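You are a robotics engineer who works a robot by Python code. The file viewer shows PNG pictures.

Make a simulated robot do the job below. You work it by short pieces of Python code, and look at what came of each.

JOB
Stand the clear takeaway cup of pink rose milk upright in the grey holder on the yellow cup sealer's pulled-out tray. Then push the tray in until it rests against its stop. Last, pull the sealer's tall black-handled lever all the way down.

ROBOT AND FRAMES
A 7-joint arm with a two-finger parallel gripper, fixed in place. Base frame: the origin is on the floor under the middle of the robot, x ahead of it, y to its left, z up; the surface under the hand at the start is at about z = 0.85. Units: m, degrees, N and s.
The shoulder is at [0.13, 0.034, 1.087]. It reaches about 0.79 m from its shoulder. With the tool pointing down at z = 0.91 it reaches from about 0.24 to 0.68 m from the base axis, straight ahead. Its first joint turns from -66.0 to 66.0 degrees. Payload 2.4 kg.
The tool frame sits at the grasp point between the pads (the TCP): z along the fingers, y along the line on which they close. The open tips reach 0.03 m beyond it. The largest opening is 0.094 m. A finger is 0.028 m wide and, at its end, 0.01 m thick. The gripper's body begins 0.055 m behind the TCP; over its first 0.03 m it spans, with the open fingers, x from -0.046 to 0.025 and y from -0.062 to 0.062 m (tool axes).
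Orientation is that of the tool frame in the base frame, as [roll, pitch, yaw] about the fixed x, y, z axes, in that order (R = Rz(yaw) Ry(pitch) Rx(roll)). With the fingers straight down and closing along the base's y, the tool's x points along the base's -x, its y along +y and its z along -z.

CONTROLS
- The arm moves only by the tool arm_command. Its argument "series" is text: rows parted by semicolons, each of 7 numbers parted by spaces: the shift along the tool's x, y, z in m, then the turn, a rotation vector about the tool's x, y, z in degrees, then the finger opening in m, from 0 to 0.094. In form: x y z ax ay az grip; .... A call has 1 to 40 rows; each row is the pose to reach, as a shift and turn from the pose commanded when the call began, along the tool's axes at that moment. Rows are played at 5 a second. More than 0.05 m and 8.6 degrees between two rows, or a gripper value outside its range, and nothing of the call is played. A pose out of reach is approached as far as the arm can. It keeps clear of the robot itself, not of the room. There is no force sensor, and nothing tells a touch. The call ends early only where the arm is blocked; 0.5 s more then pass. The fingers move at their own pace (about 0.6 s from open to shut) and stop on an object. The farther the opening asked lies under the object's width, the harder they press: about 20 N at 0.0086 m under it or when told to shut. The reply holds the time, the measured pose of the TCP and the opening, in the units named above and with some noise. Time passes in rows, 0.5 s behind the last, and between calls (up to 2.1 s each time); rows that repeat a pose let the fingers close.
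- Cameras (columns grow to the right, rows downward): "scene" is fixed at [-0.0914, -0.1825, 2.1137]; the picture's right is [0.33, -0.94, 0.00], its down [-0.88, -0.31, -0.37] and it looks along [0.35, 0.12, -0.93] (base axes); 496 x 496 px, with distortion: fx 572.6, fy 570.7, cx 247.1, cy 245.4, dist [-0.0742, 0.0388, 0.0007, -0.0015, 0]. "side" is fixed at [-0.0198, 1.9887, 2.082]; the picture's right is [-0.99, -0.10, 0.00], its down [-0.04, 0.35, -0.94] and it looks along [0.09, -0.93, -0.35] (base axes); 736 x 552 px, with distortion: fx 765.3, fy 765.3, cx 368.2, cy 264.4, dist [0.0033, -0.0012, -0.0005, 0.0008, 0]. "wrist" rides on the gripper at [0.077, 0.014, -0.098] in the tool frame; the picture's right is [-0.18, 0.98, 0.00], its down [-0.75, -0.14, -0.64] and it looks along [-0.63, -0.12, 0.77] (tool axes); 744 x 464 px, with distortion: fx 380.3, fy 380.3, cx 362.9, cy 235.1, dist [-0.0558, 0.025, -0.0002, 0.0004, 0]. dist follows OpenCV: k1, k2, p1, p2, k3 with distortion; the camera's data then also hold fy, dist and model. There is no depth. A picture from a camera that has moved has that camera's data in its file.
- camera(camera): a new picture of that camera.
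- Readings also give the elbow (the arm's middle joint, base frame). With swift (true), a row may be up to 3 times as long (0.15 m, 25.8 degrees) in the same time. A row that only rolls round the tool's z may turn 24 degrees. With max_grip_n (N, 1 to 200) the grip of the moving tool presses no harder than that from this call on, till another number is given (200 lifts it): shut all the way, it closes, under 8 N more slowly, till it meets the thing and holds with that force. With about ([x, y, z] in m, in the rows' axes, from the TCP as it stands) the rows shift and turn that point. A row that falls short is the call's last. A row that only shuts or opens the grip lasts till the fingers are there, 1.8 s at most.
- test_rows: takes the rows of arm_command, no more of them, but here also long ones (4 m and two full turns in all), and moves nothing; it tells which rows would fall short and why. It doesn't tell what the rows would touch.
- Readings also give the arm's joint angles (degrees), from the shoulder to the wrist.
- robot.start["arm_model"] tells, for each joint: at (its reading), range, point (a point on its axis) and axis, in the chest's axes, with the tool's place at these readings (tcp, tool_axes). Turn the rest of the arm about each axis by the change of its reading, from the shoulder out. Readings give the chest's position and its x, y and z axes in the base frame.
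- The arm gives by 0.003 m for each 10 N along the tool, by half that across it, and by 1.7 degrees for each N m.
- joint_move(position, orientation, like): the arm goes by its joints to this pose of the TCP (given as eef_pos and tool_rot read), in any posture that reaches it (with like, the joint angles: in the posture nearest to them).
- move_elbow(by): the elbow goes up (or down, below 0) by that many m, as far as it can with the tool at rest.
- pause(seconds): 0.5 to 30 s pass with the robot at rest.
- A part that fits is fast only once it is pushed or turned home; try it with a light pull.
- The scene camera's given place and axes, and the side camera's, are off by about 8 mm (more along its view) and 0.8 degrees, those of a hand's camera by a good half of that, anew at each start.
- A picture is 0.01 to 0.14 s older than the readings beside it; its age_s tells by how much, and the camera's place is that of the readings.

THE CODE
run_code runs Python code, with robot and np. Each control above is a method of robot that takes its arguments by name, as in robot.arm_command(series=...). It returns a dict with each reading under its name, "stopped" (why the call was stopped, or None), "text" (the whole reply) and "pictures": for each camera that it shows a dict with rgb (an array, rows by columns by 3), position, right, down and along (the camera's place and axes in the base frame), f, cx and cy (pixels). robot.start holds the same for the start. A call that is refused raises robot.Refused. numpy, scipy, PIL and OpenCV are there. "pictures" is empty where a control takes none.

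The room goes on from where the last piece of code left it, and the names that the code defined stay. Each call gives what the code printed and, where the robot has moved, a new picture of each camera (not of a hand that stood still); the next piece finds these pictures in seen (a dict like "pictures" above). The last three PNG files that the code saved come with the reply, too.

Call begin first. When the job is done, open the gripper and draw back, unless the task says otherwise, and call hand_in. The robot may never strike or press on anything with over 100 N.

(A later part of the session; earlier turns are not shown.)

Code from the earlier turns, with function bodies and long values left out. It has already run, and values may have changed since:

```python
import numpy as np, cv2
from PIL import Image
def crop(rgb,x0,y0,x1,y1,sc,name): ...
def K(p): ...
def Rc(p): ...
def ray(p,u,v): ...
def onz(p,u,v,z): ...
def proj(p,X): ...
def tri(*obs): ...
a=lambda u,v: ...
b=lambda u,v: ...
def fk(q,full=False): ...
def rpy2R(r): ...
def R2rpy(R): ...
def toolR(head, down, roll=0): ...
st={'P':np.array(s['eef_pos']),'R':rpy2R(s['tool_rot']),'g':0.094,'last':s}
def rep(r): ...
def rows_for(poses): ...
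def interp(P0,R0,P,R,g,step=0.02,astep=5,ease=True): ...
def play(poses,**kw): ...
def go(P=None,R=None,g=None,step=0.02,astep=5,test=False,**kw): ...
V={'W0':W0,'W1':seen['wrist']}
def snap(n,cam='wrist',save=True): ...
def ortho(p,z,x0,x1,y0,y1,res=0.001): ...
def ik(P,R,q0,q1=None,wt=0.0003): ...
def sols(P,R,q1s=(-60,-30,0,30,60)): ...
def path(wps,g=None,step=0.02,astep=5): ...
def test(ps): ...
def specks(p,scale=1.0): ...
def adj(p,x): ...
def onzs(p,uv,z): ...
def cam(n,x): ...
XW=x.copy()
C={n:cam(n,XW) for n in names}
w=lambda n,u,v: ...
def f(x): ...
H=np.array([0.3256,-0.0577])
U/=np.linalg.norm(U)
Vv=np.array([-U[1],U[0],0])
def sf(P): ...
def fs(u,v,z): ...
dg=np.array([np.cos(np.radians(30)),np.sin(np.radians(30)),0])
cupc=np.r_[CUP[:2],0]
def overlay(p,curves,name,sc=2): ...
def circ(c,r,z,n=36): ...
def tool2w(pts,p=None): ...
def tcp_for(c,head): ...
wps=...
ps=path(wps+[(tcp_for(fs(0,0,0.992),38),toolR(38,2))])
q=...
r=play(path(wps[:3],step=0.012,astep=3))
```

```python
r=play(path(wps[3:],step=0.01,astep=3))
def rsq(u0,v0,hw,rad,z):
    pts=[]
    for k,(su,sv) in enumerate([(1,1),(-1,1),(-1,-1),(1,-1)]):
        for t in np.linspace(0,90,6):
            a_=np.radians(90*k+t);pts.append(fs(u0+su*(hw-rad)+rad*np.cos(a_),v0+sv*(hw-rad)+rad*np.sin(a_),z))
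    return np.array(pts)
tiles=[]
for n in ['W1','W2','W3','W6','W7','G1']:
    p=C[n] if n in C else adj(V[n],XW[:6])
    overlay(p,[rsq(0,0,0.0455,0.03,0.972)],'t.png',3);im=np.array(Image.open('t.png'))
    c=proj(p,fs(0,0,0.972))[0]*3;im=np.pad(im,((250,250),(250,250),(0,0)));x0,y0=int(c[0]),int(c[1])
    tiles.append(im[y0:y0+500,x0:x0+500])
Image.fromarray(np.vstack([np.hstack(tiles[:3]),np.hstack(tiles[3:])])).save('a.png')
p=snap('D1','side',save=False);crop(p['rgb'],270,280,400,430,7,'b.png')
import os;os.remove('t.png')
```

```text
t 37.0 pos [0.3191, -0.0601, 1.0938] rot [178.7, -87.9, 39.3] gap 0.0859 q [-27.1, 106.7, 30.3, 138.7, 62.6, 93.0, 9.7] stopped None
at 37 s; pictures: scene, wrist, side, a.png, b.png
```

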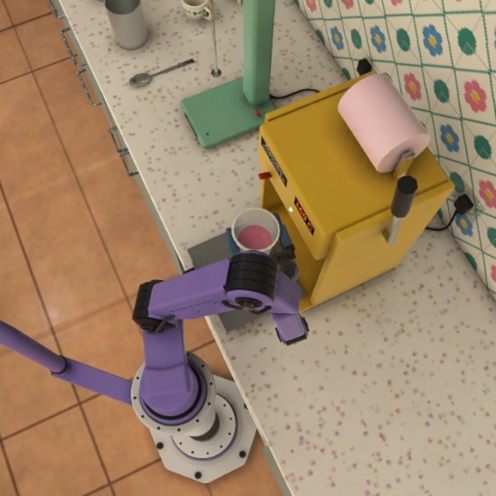

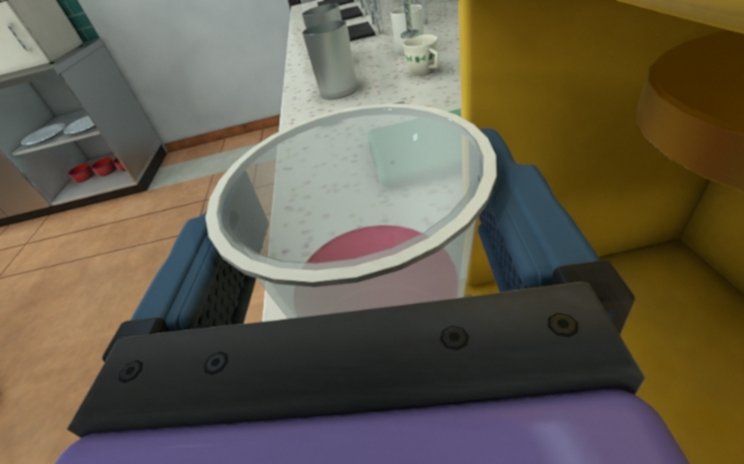

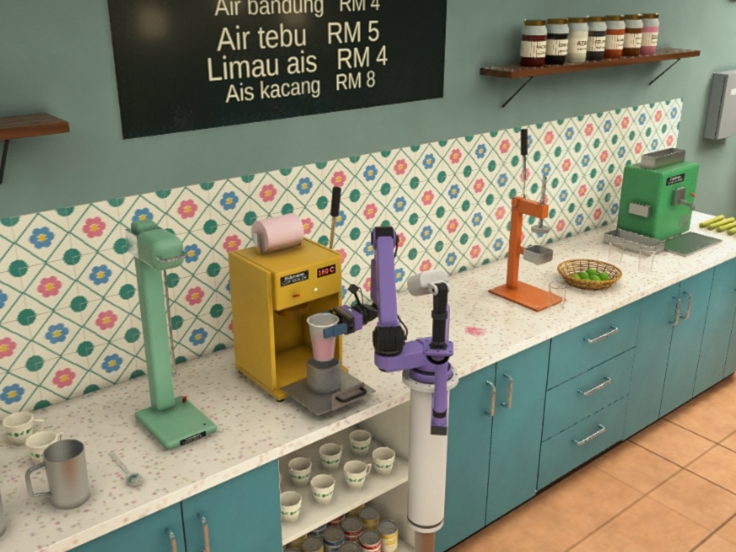

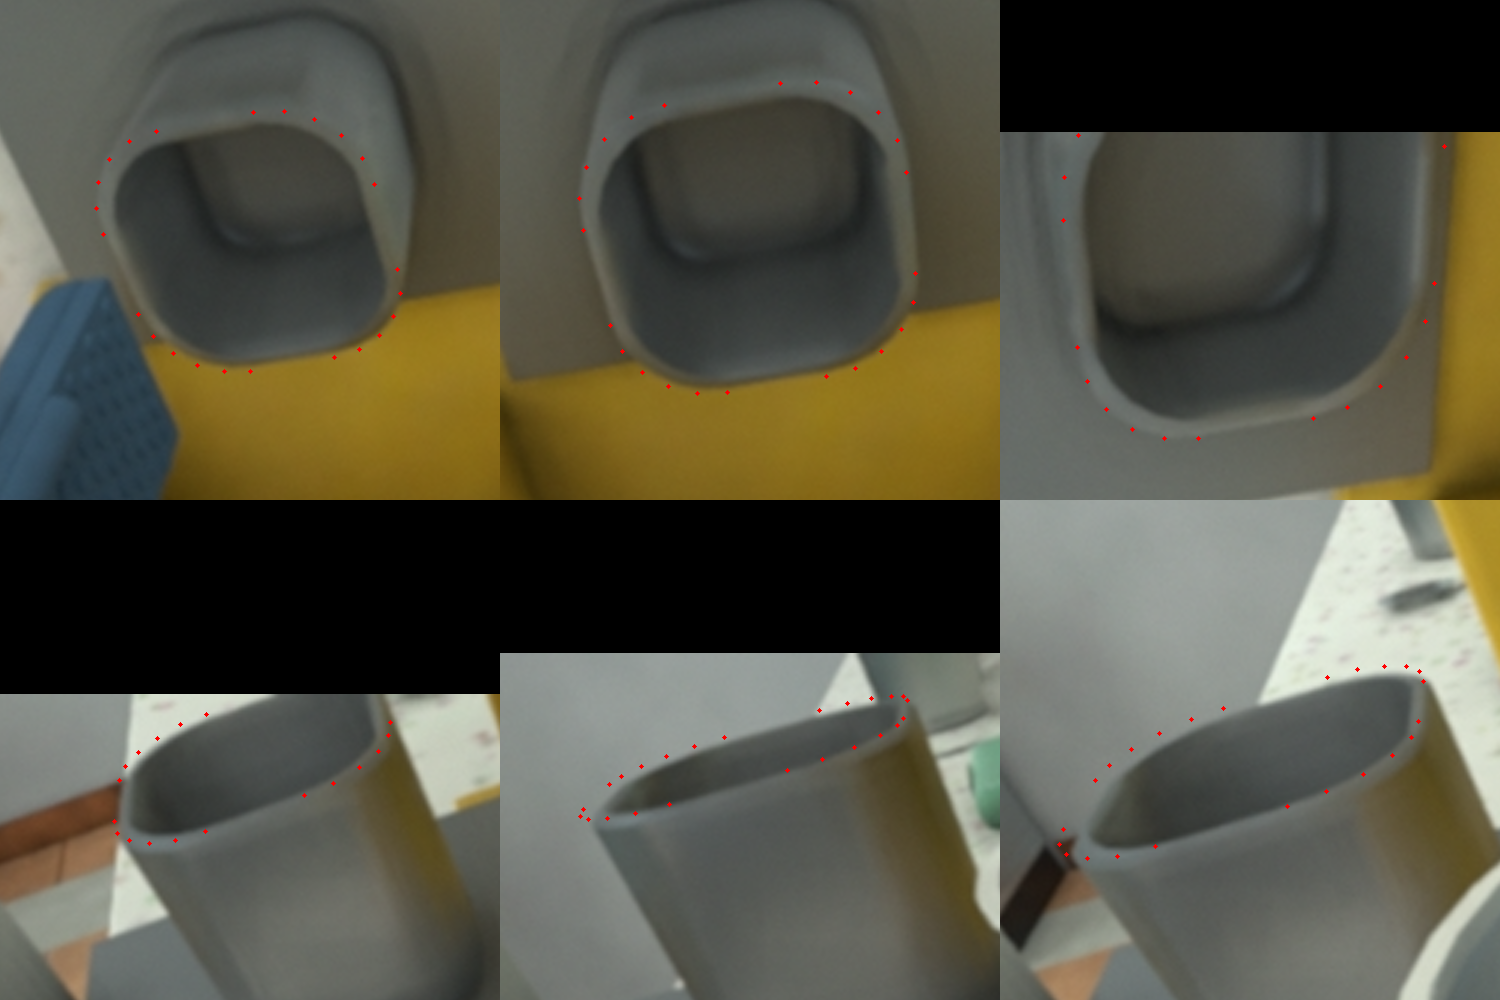

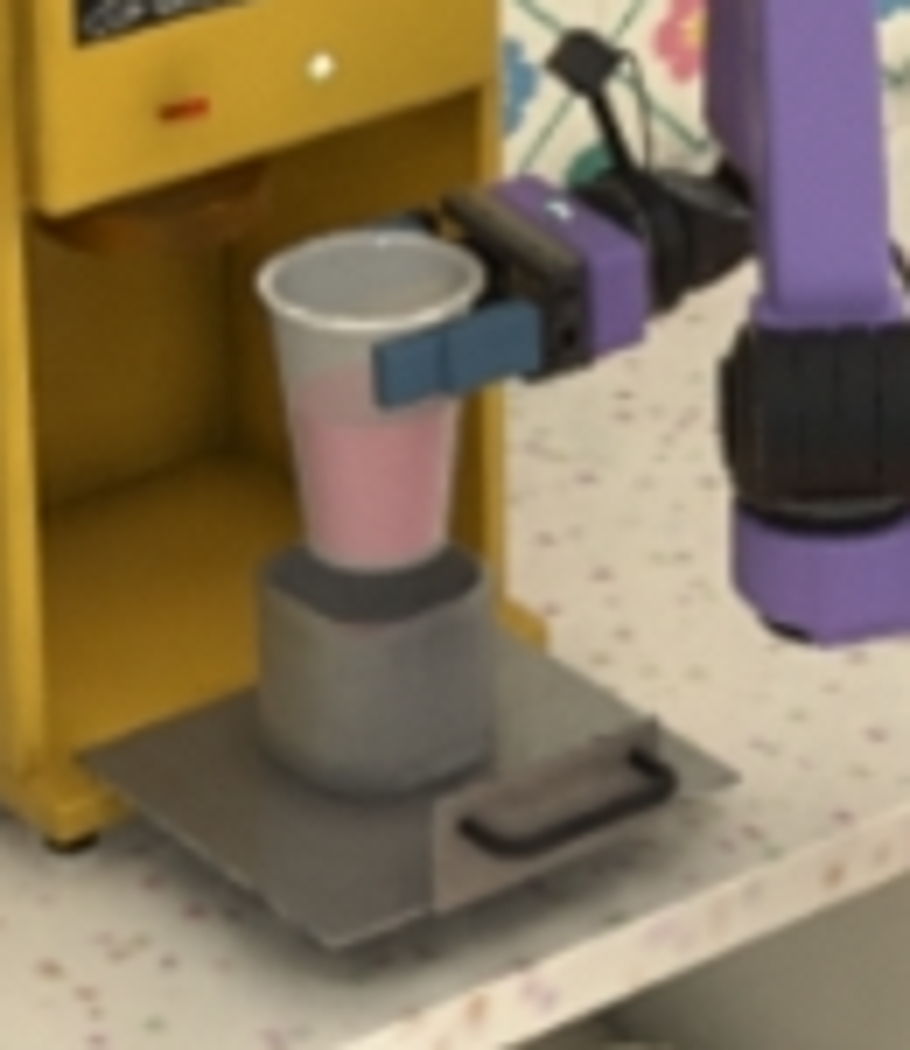

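```python
r=go(tcp_for(fs(0.001,0,1.025),38),step=0.008)
print(sf(r['eef_pos']),sf(tcp_for(fs(0,0,1.025),38)))
p=snap('D1','side',save=False);crop(p['rgb'],270,280,400,430,7,'b.png')
```

```text
t 39.5 pos [0.3209, -0.0617, 1.0262] rot [179.0, -87.9, 38.8] gap 0.0859 q [-26.8, 106.4, 46.3, 135.4, 62.6, 87.1, -1.5] stopped None
[-0.0005 -0.0062  1.0262] [-0.0008 -0.007   1.025 ]
at 40 s; pictures: scene, wrist, side, b.png
```

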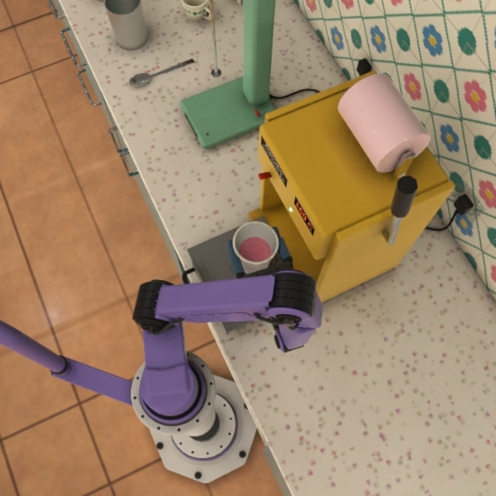

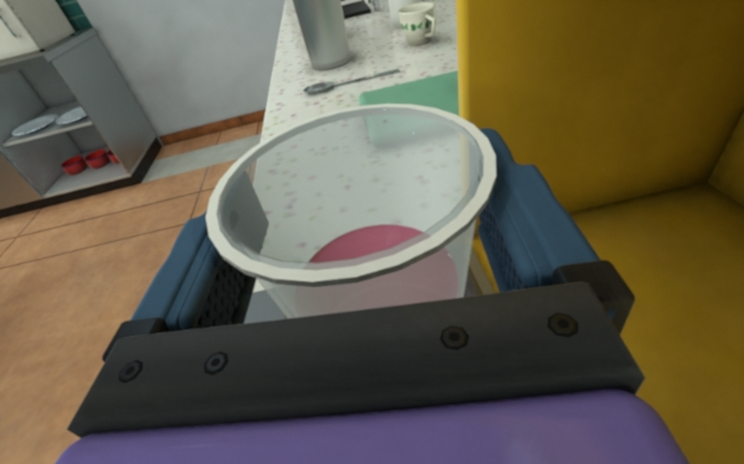

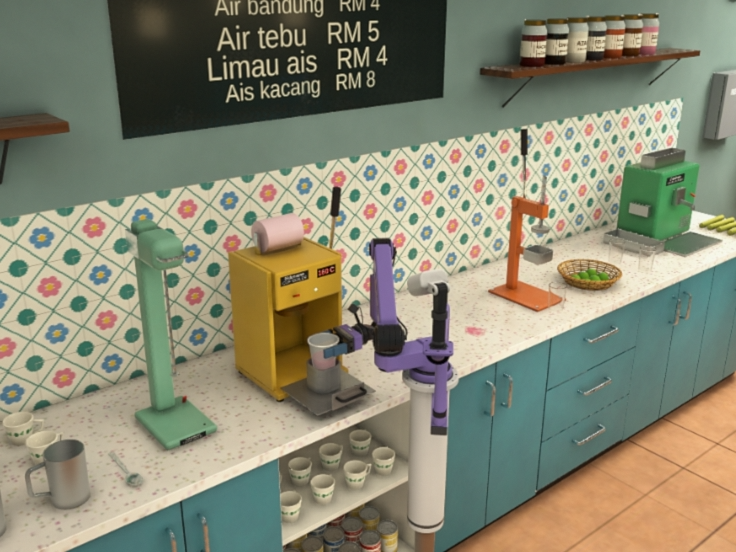

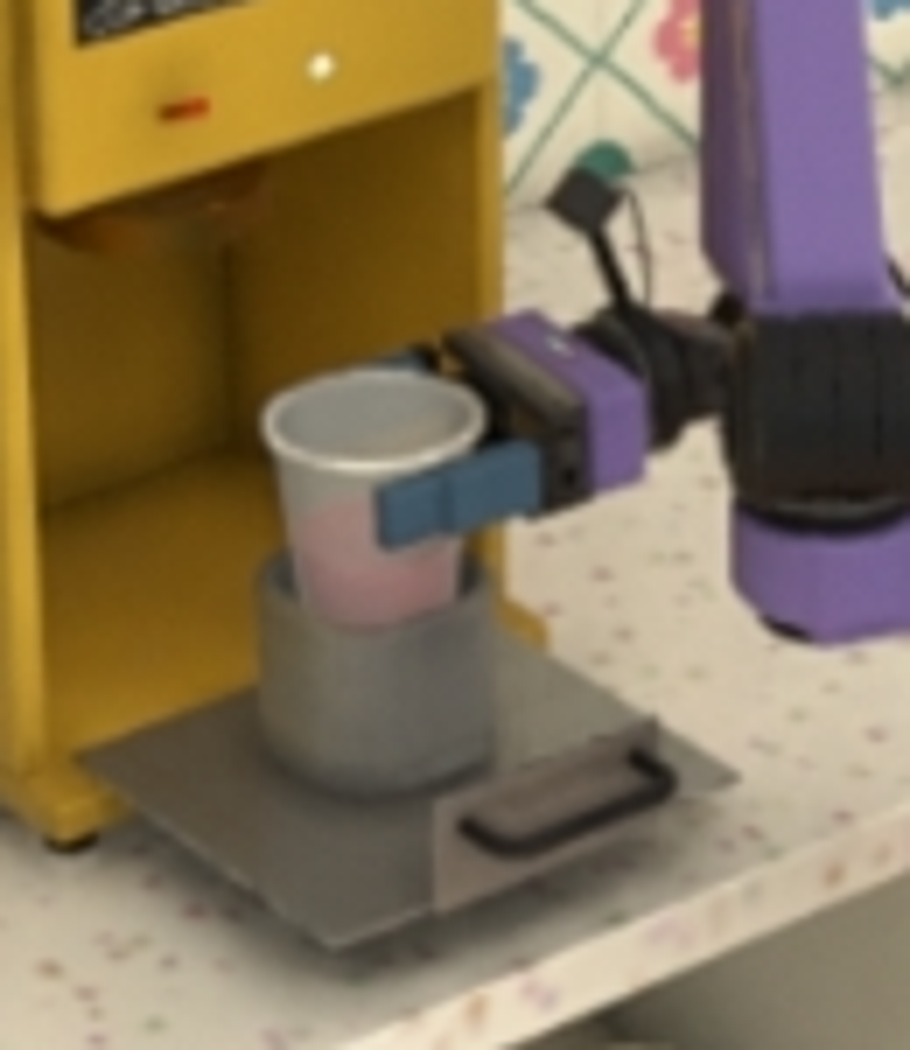

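```python
def rimpos(p):
    g=p['rgb'].astype(float).mean(2)
    out=[]
    for (x0,x1,y0,y1) in [(310,330,255,295)]:
        prof=g[y0:y1,x0:x1].mean(1);d=np.diff(prof);i=np.argmin(d);out.append(y0+i+0.5*(d[i-1]-d[i+1])/(d[i-1]-2*d[i]+d[i+1]))
    return out
print(rimpos(V['G0']),rimpos(V['G1']),rimpos(seen['wrist']))
base=rimpos(seen['wrist'])[0]
for z in (1.002,0.996,0.993,0.991,0.989):
    r=go(tcp_for(fs(0.001,-0.0005,z),38),step=0.005);p=snap('T',save=False);k=rimpos(p)[0];print(z,sf(r['eef_pos']),k)
    if abs(k-base)>1.2: break
p=snap('D1','side',save=False);crop(p['rgb'],270,280,400,430,7,'b.png')
```

```text
[np.float64(280.8080654942389)] [np.float64(280.8056036972848)] [np.float64(280.2581937363438)]
t 41.2 pos [0.3213, -0.0618, 1.003] rot [179.0, -87.9, 38.8] gap 0.0859 q [-26.7, 106.3, 51.7, 133.5, 62.8, 85.5, -4.6] stopped None
1.002 [-0.0001 -0.0059  1.003 ] 280.14875491480996
t 41.7 pos [0.3198, -0.0623, 0.9987] rot [177.0, -88.2, 40.8] gap 0.0859 q [-26.6, 106.3, 52.8, 133.0, 62.7, 85.5, -5.3] stopped None
0.996 [-0.0008 -0.0074  0.9987] 279.99798387096774
t 42.6 pos [0.32, -0.0617, 0.9948] rot [-178.0, -88.3, 35.6] gap 0.0845 q [-26.4, 106.4, 53.5, 132.8, 62.7, 85.3, -5.6] stopped None
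0.993 [-0.0011 -0.0068  0.9948] 268.087
at 43 s; pictures: scene, wrist, side, b.png
```

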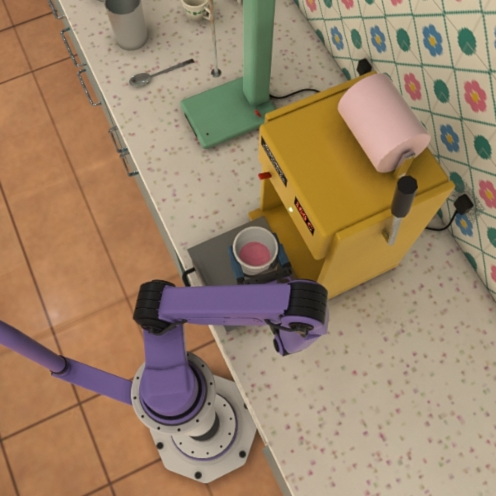

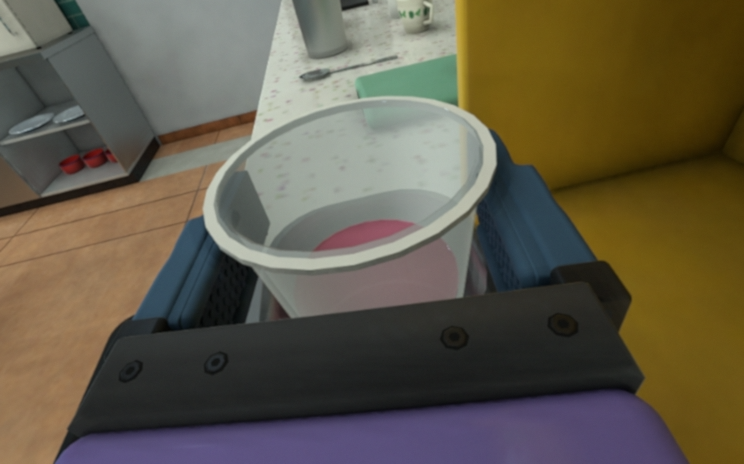

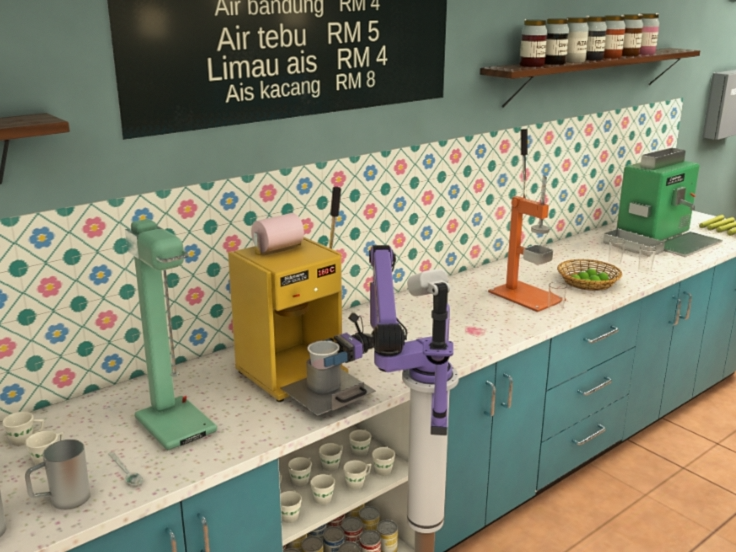

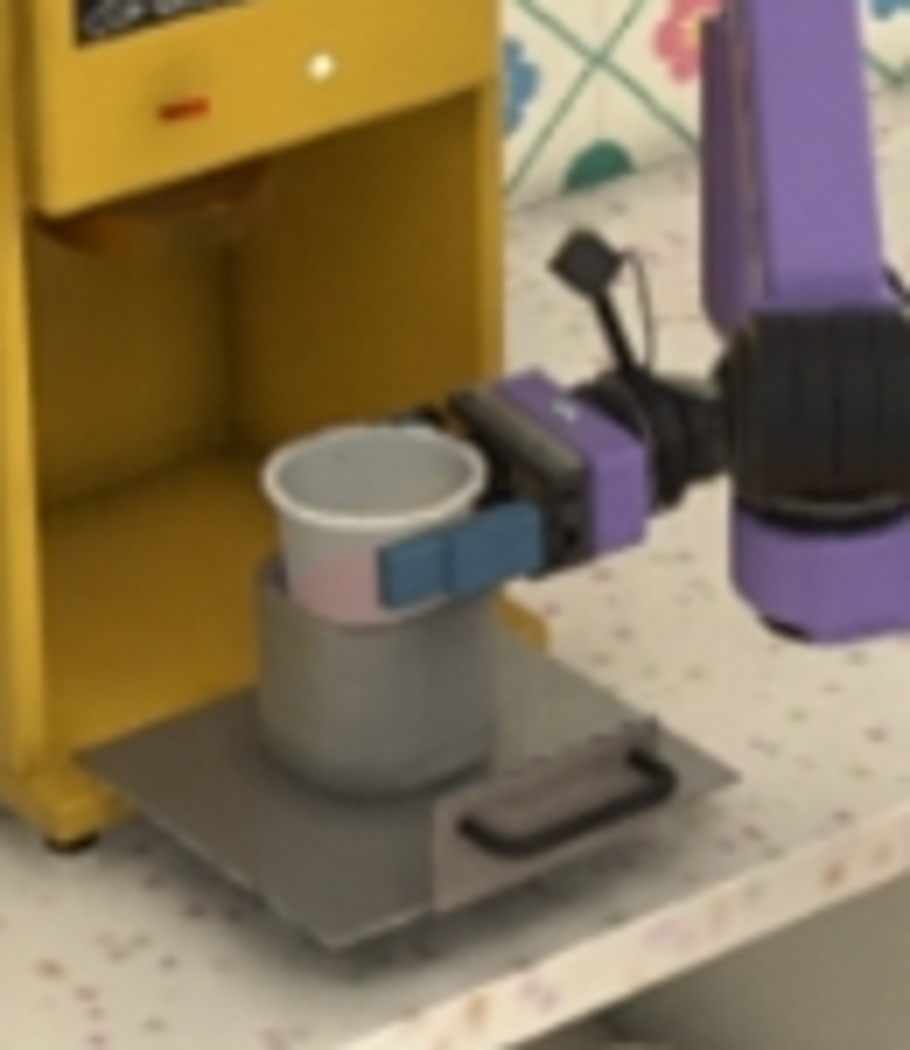

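```python
r=play([(st['P'],st['R'],0.094)]*5)
d38=np.array([np.cos(np.radians(38)),np.sin(np.radians(38)),0])
snap('R0',save=False)
r=go(st['P']-0.095*d38,step=0.008)
p=snap('R1',save=False);overlay(adj(p,XW[:6]),[circ(H,0.0475,1.018),rsq(0,0,0.044,0.03,0.970)],'a.png')
```

```text
t 44.2 pos [0.3211, -0.0613, 0.9923] rot [-178.0, -88.3, 35.6] gap 0.0942 q [-26.5, 106.2, 54.2, 132.5, 62.9, 85.2, -5.9] stopped None
t 47.5 pos [0.2438, -0.1204, 0.9937] rot [-176.9, -88.3, 34.6] gap 0.0942 q [-14.5, 113.0, 54.4, 125.7, 43.9, 88.2, 0.0] stopped None
at 47 s; pictures: scene, wrist, side, a.png
```

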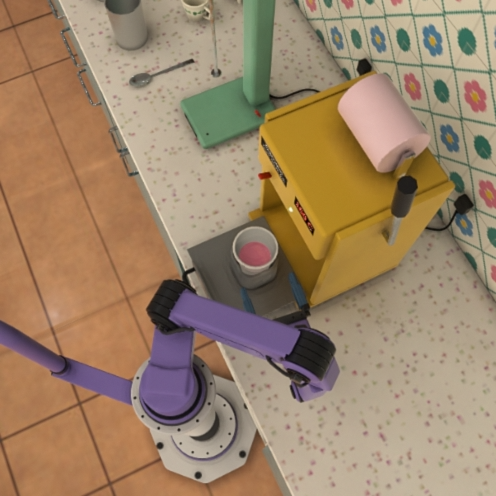

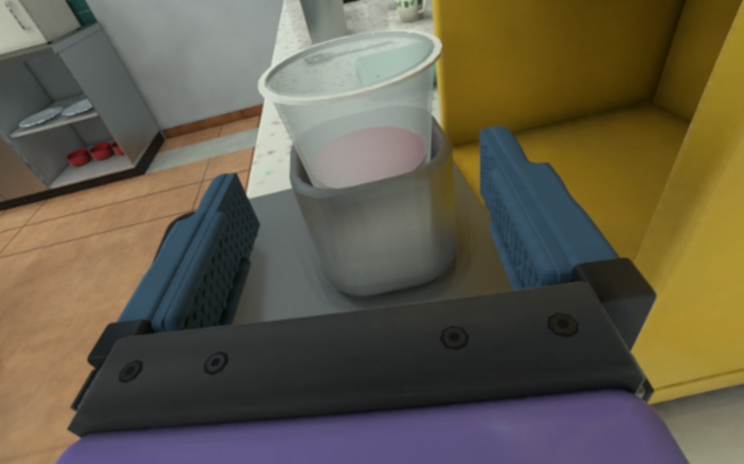

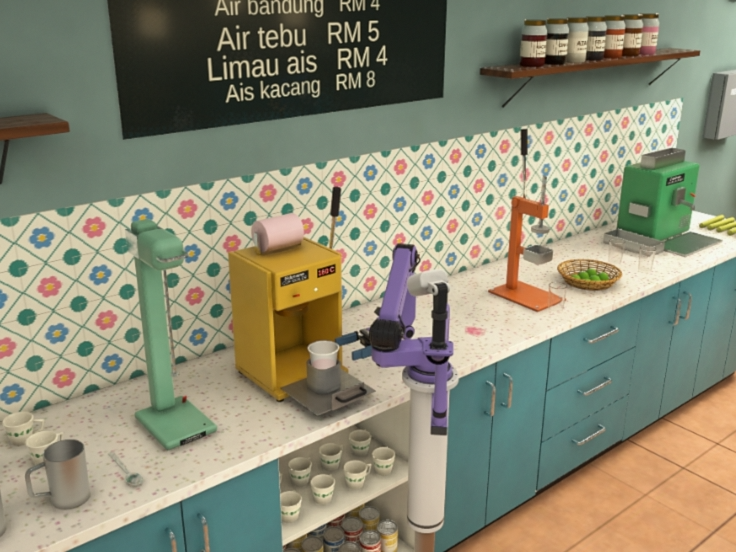

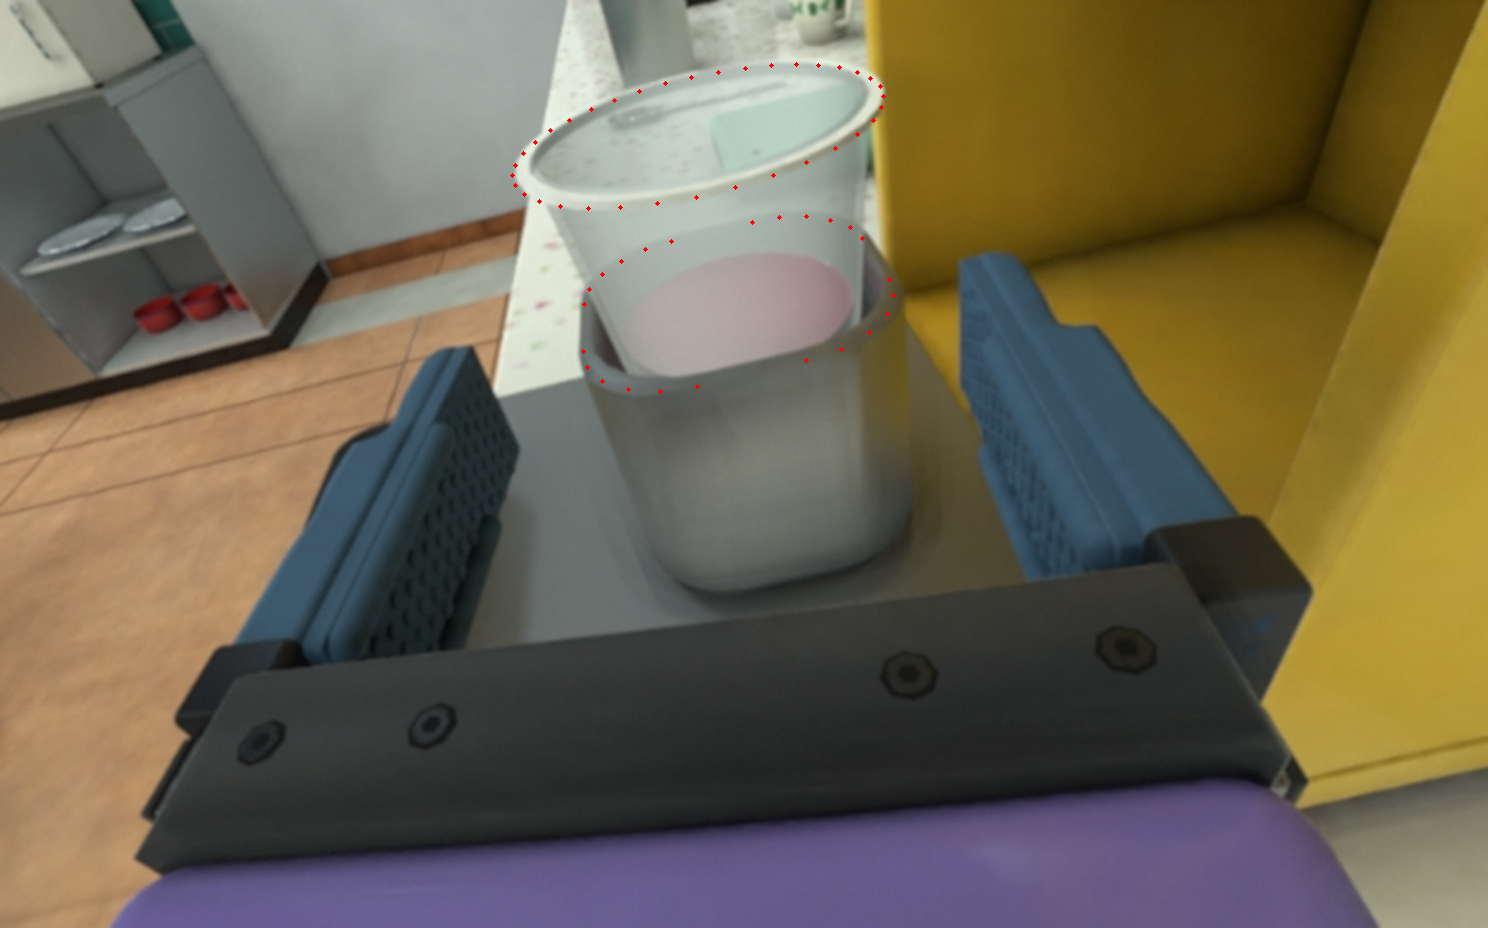

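```python
rows=[]
for z in (0.887,0.895):
    rows.append(np.hstack([np.clip(ortho(C[n],z,0.27,0.38,-0.113,-0.003,0.0003).astype(float)*2,0,255).astype(np.uint8) for n in('W1','W2','W3')]))
Image.fromarray(np.vstack(rows)).save('a.png')
B=np.array([U,Vv,[0,0,1]]).T
def mkR(z,y):
    z=np.array(z,float);z/=np.linalg.norm(z);y=np.array(y,float);y-=z*(y@z);y/=np.linalg.norm(y);return B@np.array([np.cross(y,z),y,z]).T
RP=mkR([0.38,-0.42,-0.82],[-0.82,0,-0.38])
for u in(-0.19,-0.07,0.04):
    P=fs(u,0.01,0.93);print(u)
    for q1 in(-10,10,30,50):
        q,e=ik(P,RP,[q1,-70,20,130,0,30,-60],q1);pts=fk(q,True)[2];print('  ',q.round(0),round(e,4),sf(pts[3]),sf(pts[5]))
```

```text
-0.19
   [ -3. -67.  30. 147. -16.  38.  46.] 0.0046 [-0.2513  0.0632  1.358 ] [-0.2677  0.099   1.0908]
   [ 10. -82.  31. 142. -13.  42.  45.] 0.0 [-0.2386  0.0403  1.3564] [-0.2655  0.0934  1.0929]
   [  30. -101.   34.  131.  -12.   49.   43.] 0.0 [-0.2238  0.0101  1.3464] [-0.2655  0.0934  1.0929]
   [  50. -118.   38.  121.  -13.   55.   40.] 0.0 [-0.2167 -0.0187  1.3337] [-0.2655  0.0934  1.0929]
-0.07
   [  2. -38.  31. 147. -46.  38.  43.] 0.0113 [-0.1479  0.0719  1.3564] [-0.1423  0.1084  1.0889]
   [ 11. -52.  30. 147. -43.  37.  44.] 0.0006 [-0.1483  0.0525  1.3596] [-0.1454  0.0942  1.0927]
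   [ 30. -76.  32. 138. -34.  43.  38.] 0.0 [-0.1443  0.0211  1.3531] [-0.1455  0.0934  1.0929]
   [ 50. -96.  35. 127. -29.  49.  33.] 0.0 [-0.1425 -0.0113  1.3418] [-0.1455  0.0934  1.0929]
0.04
   [-10.   8.  31. 141. -74.  36.  35.] 0.0 [-0.0775  0.0474  1.3557] [-0.0355  0.0934  1.0929]
   [ 10. -24.  31. 140. -62.  38.  34.] 0.0 [-0.0704  0.036   1.3545] [-0.0355  0.0934  1.0929]
   [ 30. -52.  33. 133. -51.  42.  29.] 0.0 [-0.0699  0.0127  1.3484] [-0.0355  0.0934  1.0929]
   [ 50. -76.  37. 123. -43.  47.  24.] 0.0 [-0.0733 -0.0162  1.3368] [-0.0355  0.0934  1.0929]
at 47 s; pictures: a.png
```

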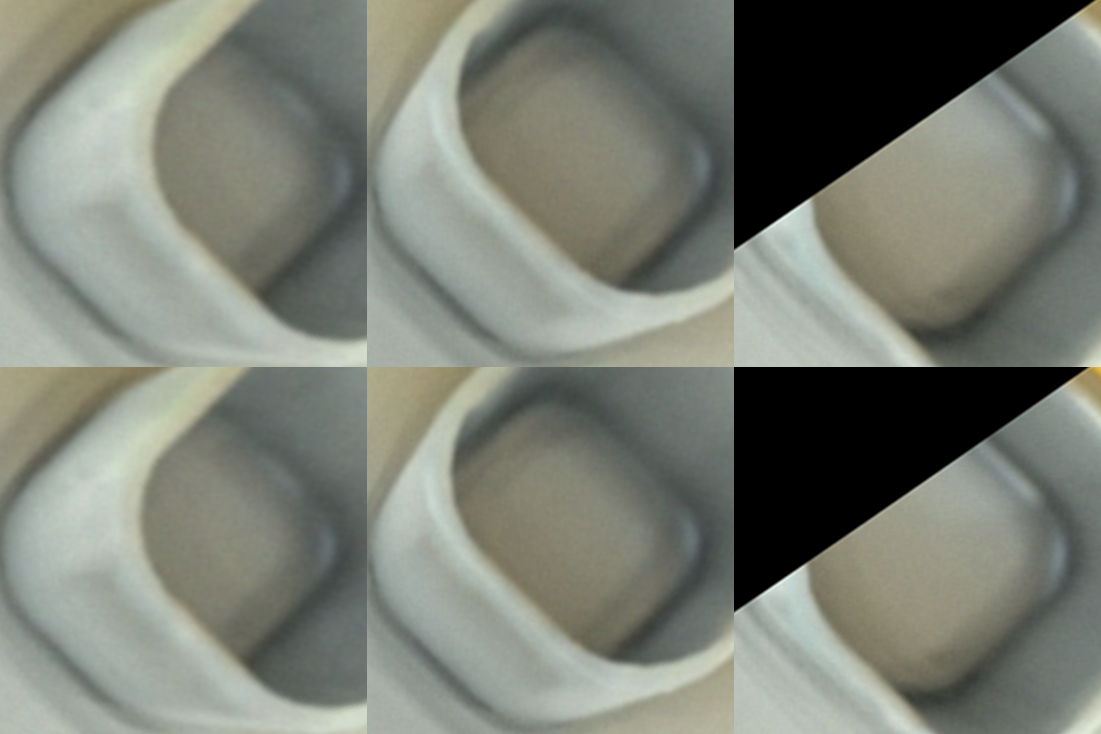

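```python
ps=path([([0.205,-0.145,1.03],toolR(38,10)),([0.19,-0.15,1.13],toolR(38,45)),([0.225,-0.07,1.16],toolR(40,75)),([0.27,0.02,1.18],toolR(60,90))],step=0.025,astep=6)
if test(ps): r=play(ps)
```

```text
every row is in reach
t 53.4 pos [0.271, 0.0215, 1.1801] rot [-179.9, 0.1, 60.0] gap 0.0942 q [-48.3, 71.6, -19.1, 120.2, -0.1, 79.0, 96.7] stopped None
at 53 s; pictures: scene, wrist, side
```

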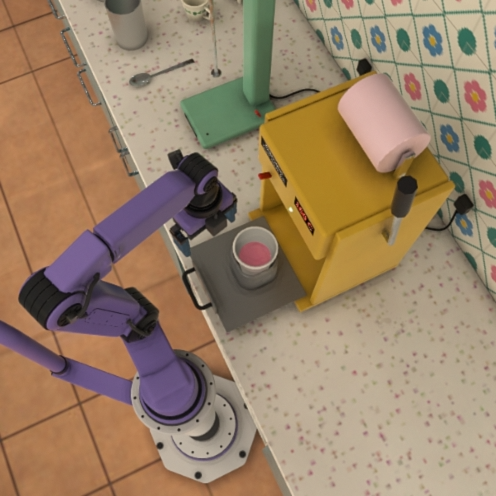

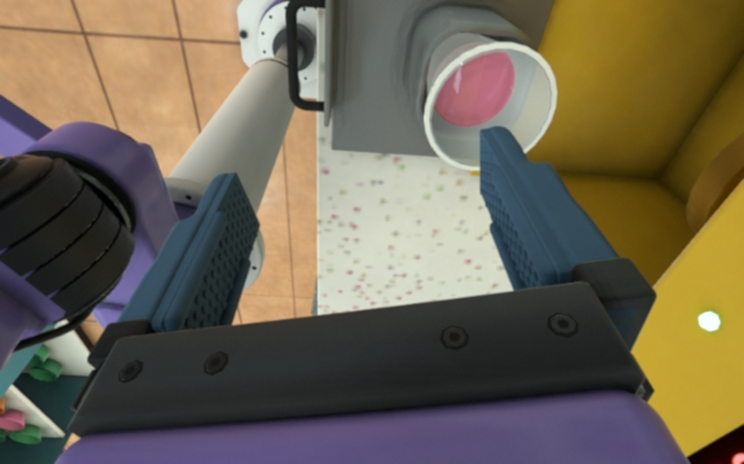

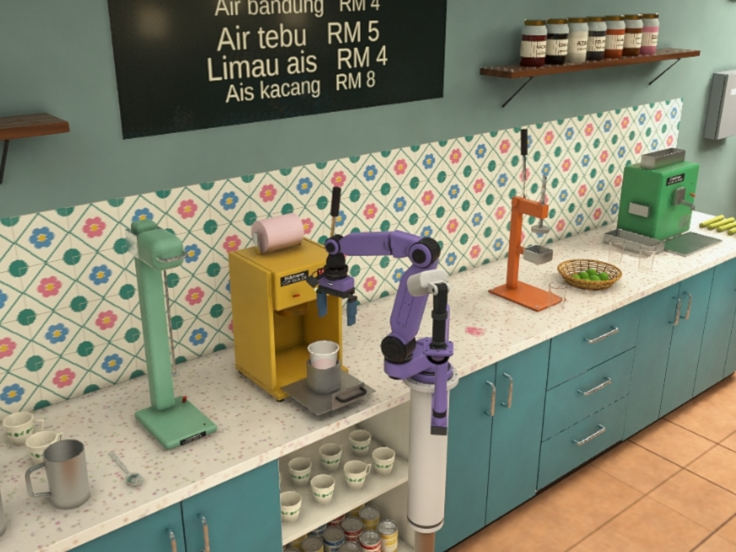

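```python
ps=path([(fs(-0.14,0.10,1.17),toolR(135,90))],step=0.025,astep=7)
if test(ps): r=play(ps)
q0=np.array(r['joint angles'])
def jplan(P,R,q1,seed=None):
    q0=np.array(st['last']['joint angles']);q,e=ik(np.array(P),R,q0 if seed is None else seed,q1);print('target',q.round(1),e)
    for k in np.linspace(0,1,6):
        p,_,pts=fk(q0+(q-q0)*k,True);print('  tcp',sf(p).round(3),'wrist',sf(pts[5]).round(3),'elbow',pts[3].round(3))
    return q
def jmove(P,R,q):
    r=robot.joint_move(position=[float(v) for v in P],orientation=[float(v) for v in R2rpy(R)],like=[float(v) for v in q]);st['P']=np.array(P,float);st['R']=R;rep(r);return r
Pj=fs(-0.18,0.07,1.10)
q=jplan(Pj,RP,30)
```

```text
every row is in reach
t 56.3 pos [0.2997, 0.1116, 1.1698] rot [-180.0, -0.2, 135.0] gap 0.0942 q [-52.8, 51.3, -14.9, 119.0, 0.1, 76.0, 46.5] stopped None
target [ 30.  -95.1  13.6 111.7 -12.2  87.4  30. ] 3.174399645948545e-07
  tcp [-0.14   0.101  1.17 ] wrist [-0.14   0.101  1.368] elbow [0.032 0.105 1.408]
  tcp [-0.131  0.128  1.156] wrist [-0.127  0.152  1.352] elbow [0.088 0.074 1.412]
  tcp [-0.13   0.138  1.141] wrist [-0.132  0.185  1.333] elbow [0.134 0.049 1.412]
  tcp [-0.136  0.13   1.127] wrist [-0.155  0.198  1.312] elbow [0.163 0.031 1.41 ]
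  tcp [-0.153  0.107  1.113] wrist [-0.198  0.188  1.289] elbow [0.171 0.022 1.405]
  tcp [-0.18  0.07  1.1 ] wrist [-0.255  0.153  1.263] elbow [0.156 0.019 1.397]
at 56 s; pictures: scene, wrist, side
```

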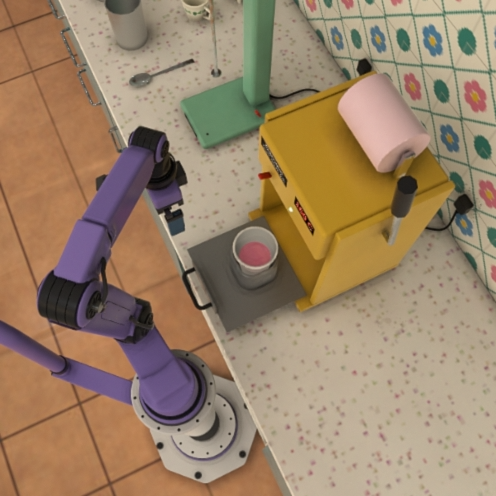

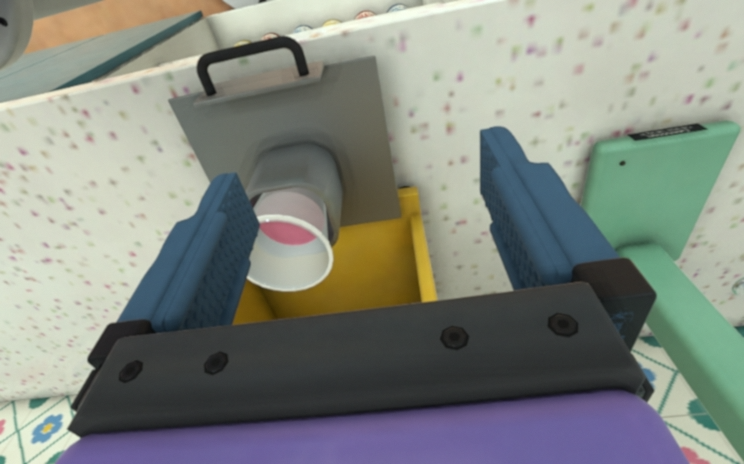

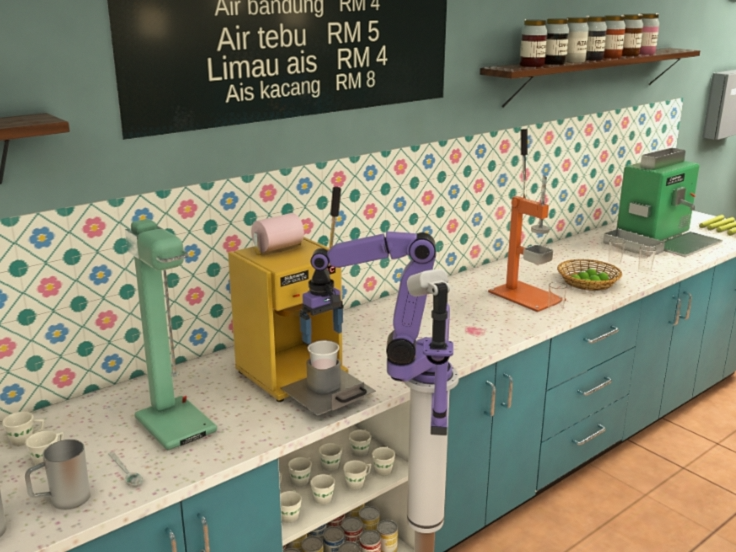

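```python
snap('H0',save=False)
r=jmove(Pj,RP,q)
r=play([(st['P'],st['R'],0.0)]*2,max_grip_n=20)
p=snap('H1',save=False)
bar=np.array([fs(-0.152,v,0.921) for v in np.linspace(-.04,.04,9)]);plate=np.array([fs(-0.124,v,0.933) for v in np.linspace(-.06,.06,13)])
overlay(adj(p,XW[:6]),[bar,plate,circ(H,0.0475,1.018)],'a.png')
overlay(adj(V['H0'],XW[:6]),[bar,plate,circ(H,0.0475,1.018)],'b.png')
```

```text
t 62.1 pos [0.2484, 0.1183, 1.0993] rot [-152.6, -22.3, -146.2] gap 0.0942 q [24.8, -90.3, 11.5, 114.8, -12.3, 86.5, 30.6] stopped None
t 63.2 pos [0.2486, 0.1183, 1.0994] rot [-152.8, -22.5, -146.2] gap 0.0 q [24.7, -90.0, 11.6, 114.6, -12.2, 86.7, 30.3] stopped None
at 63 s; pictures: scene, wrist, side, a.png, b.png
```

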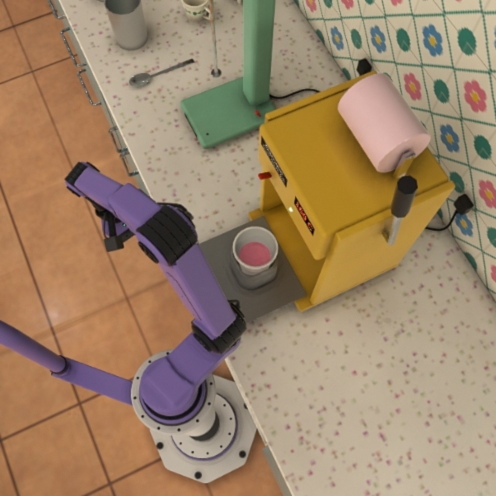

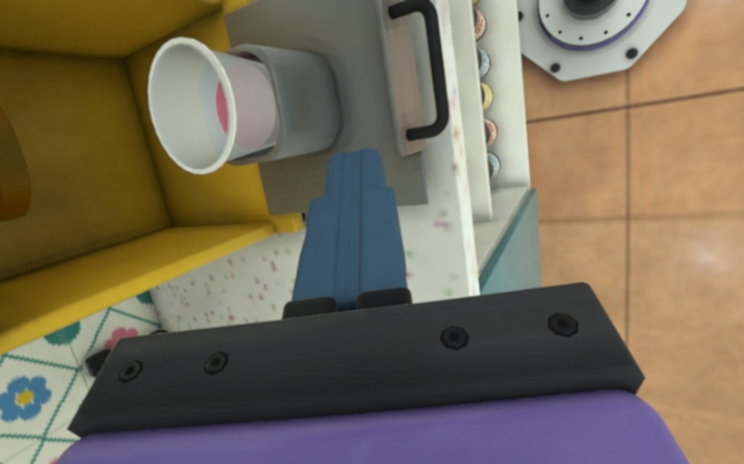

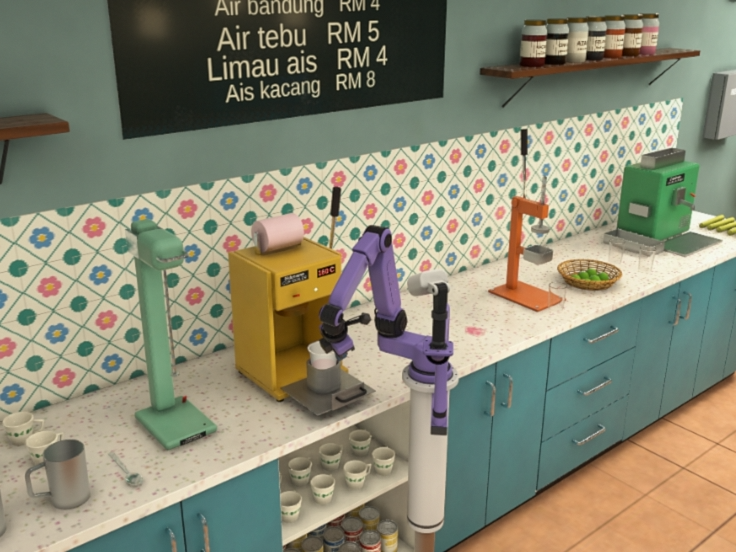

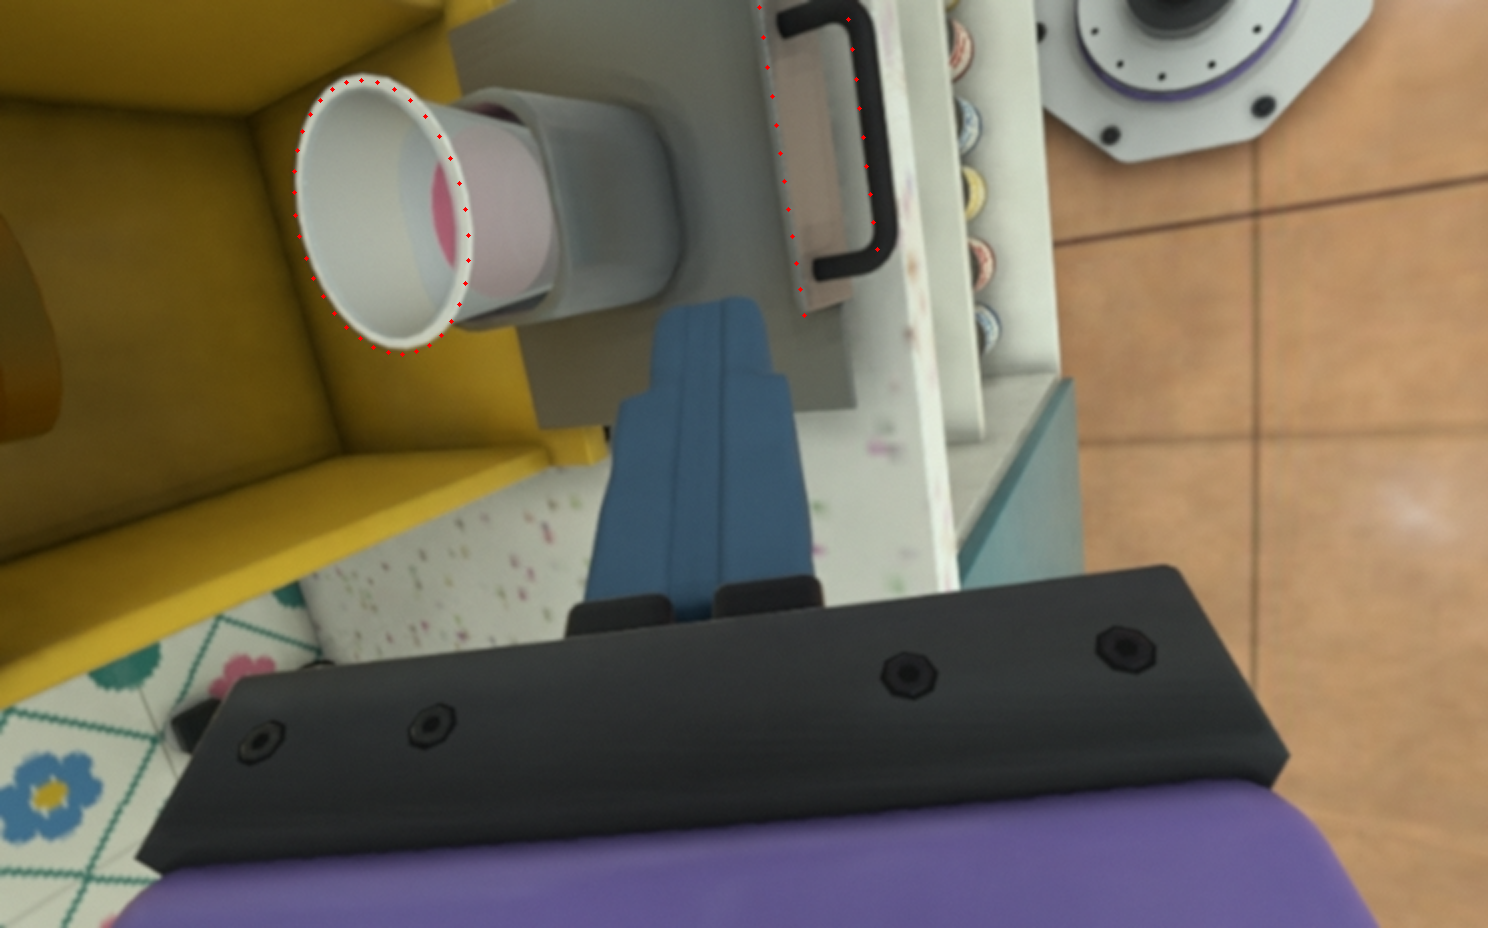

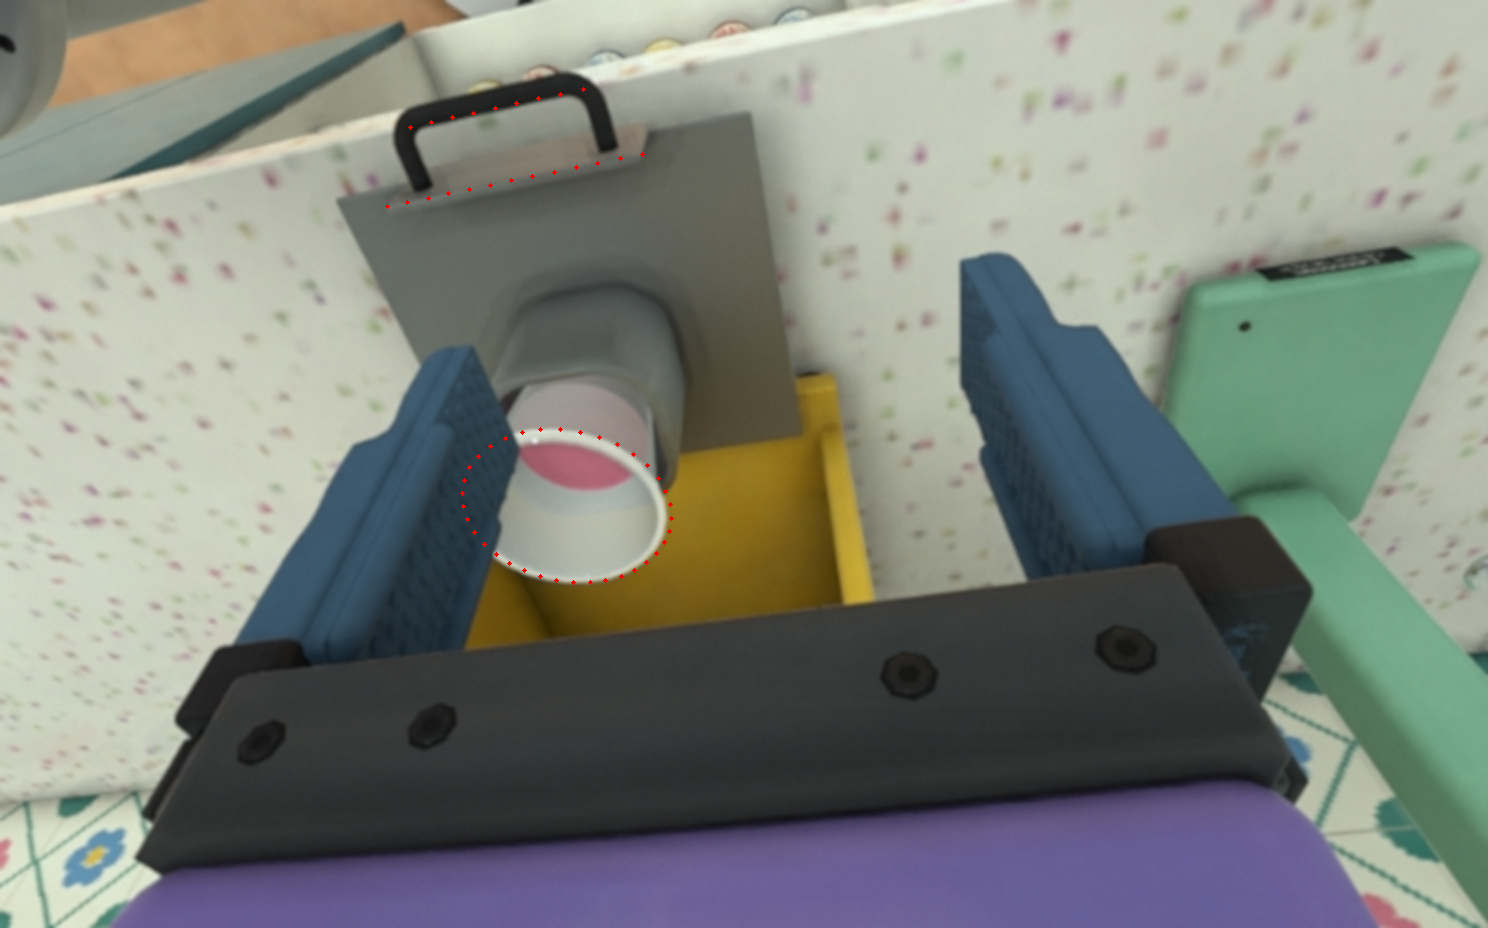

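```python
ps=path([(fs(-0.20,0.02,0.97),RP),(fs(-0.195,0.008,0.926),RP)],step=0.015)
if test(ps): r=play(ps)
p=snap('P0',save=False);overlay(adj(p,XW[:6]),[bar-0.003*U,plate],'a.png')
test(path([(fs(0.04,0.008,0.926),RP)],step=0.01))
```

```text
every row is in reach
t 67.1 pos [0.1935, 0.0865, 0.925] rot [-152.8, -22.5, -146.2] gap 0.0 q [29.8, -102.6, 35.1, 131.1, -10.9, 48.3, 43.2] stopped None
every row is in reach
at 67 s; pictures: scene, wrist, side, a.png
```

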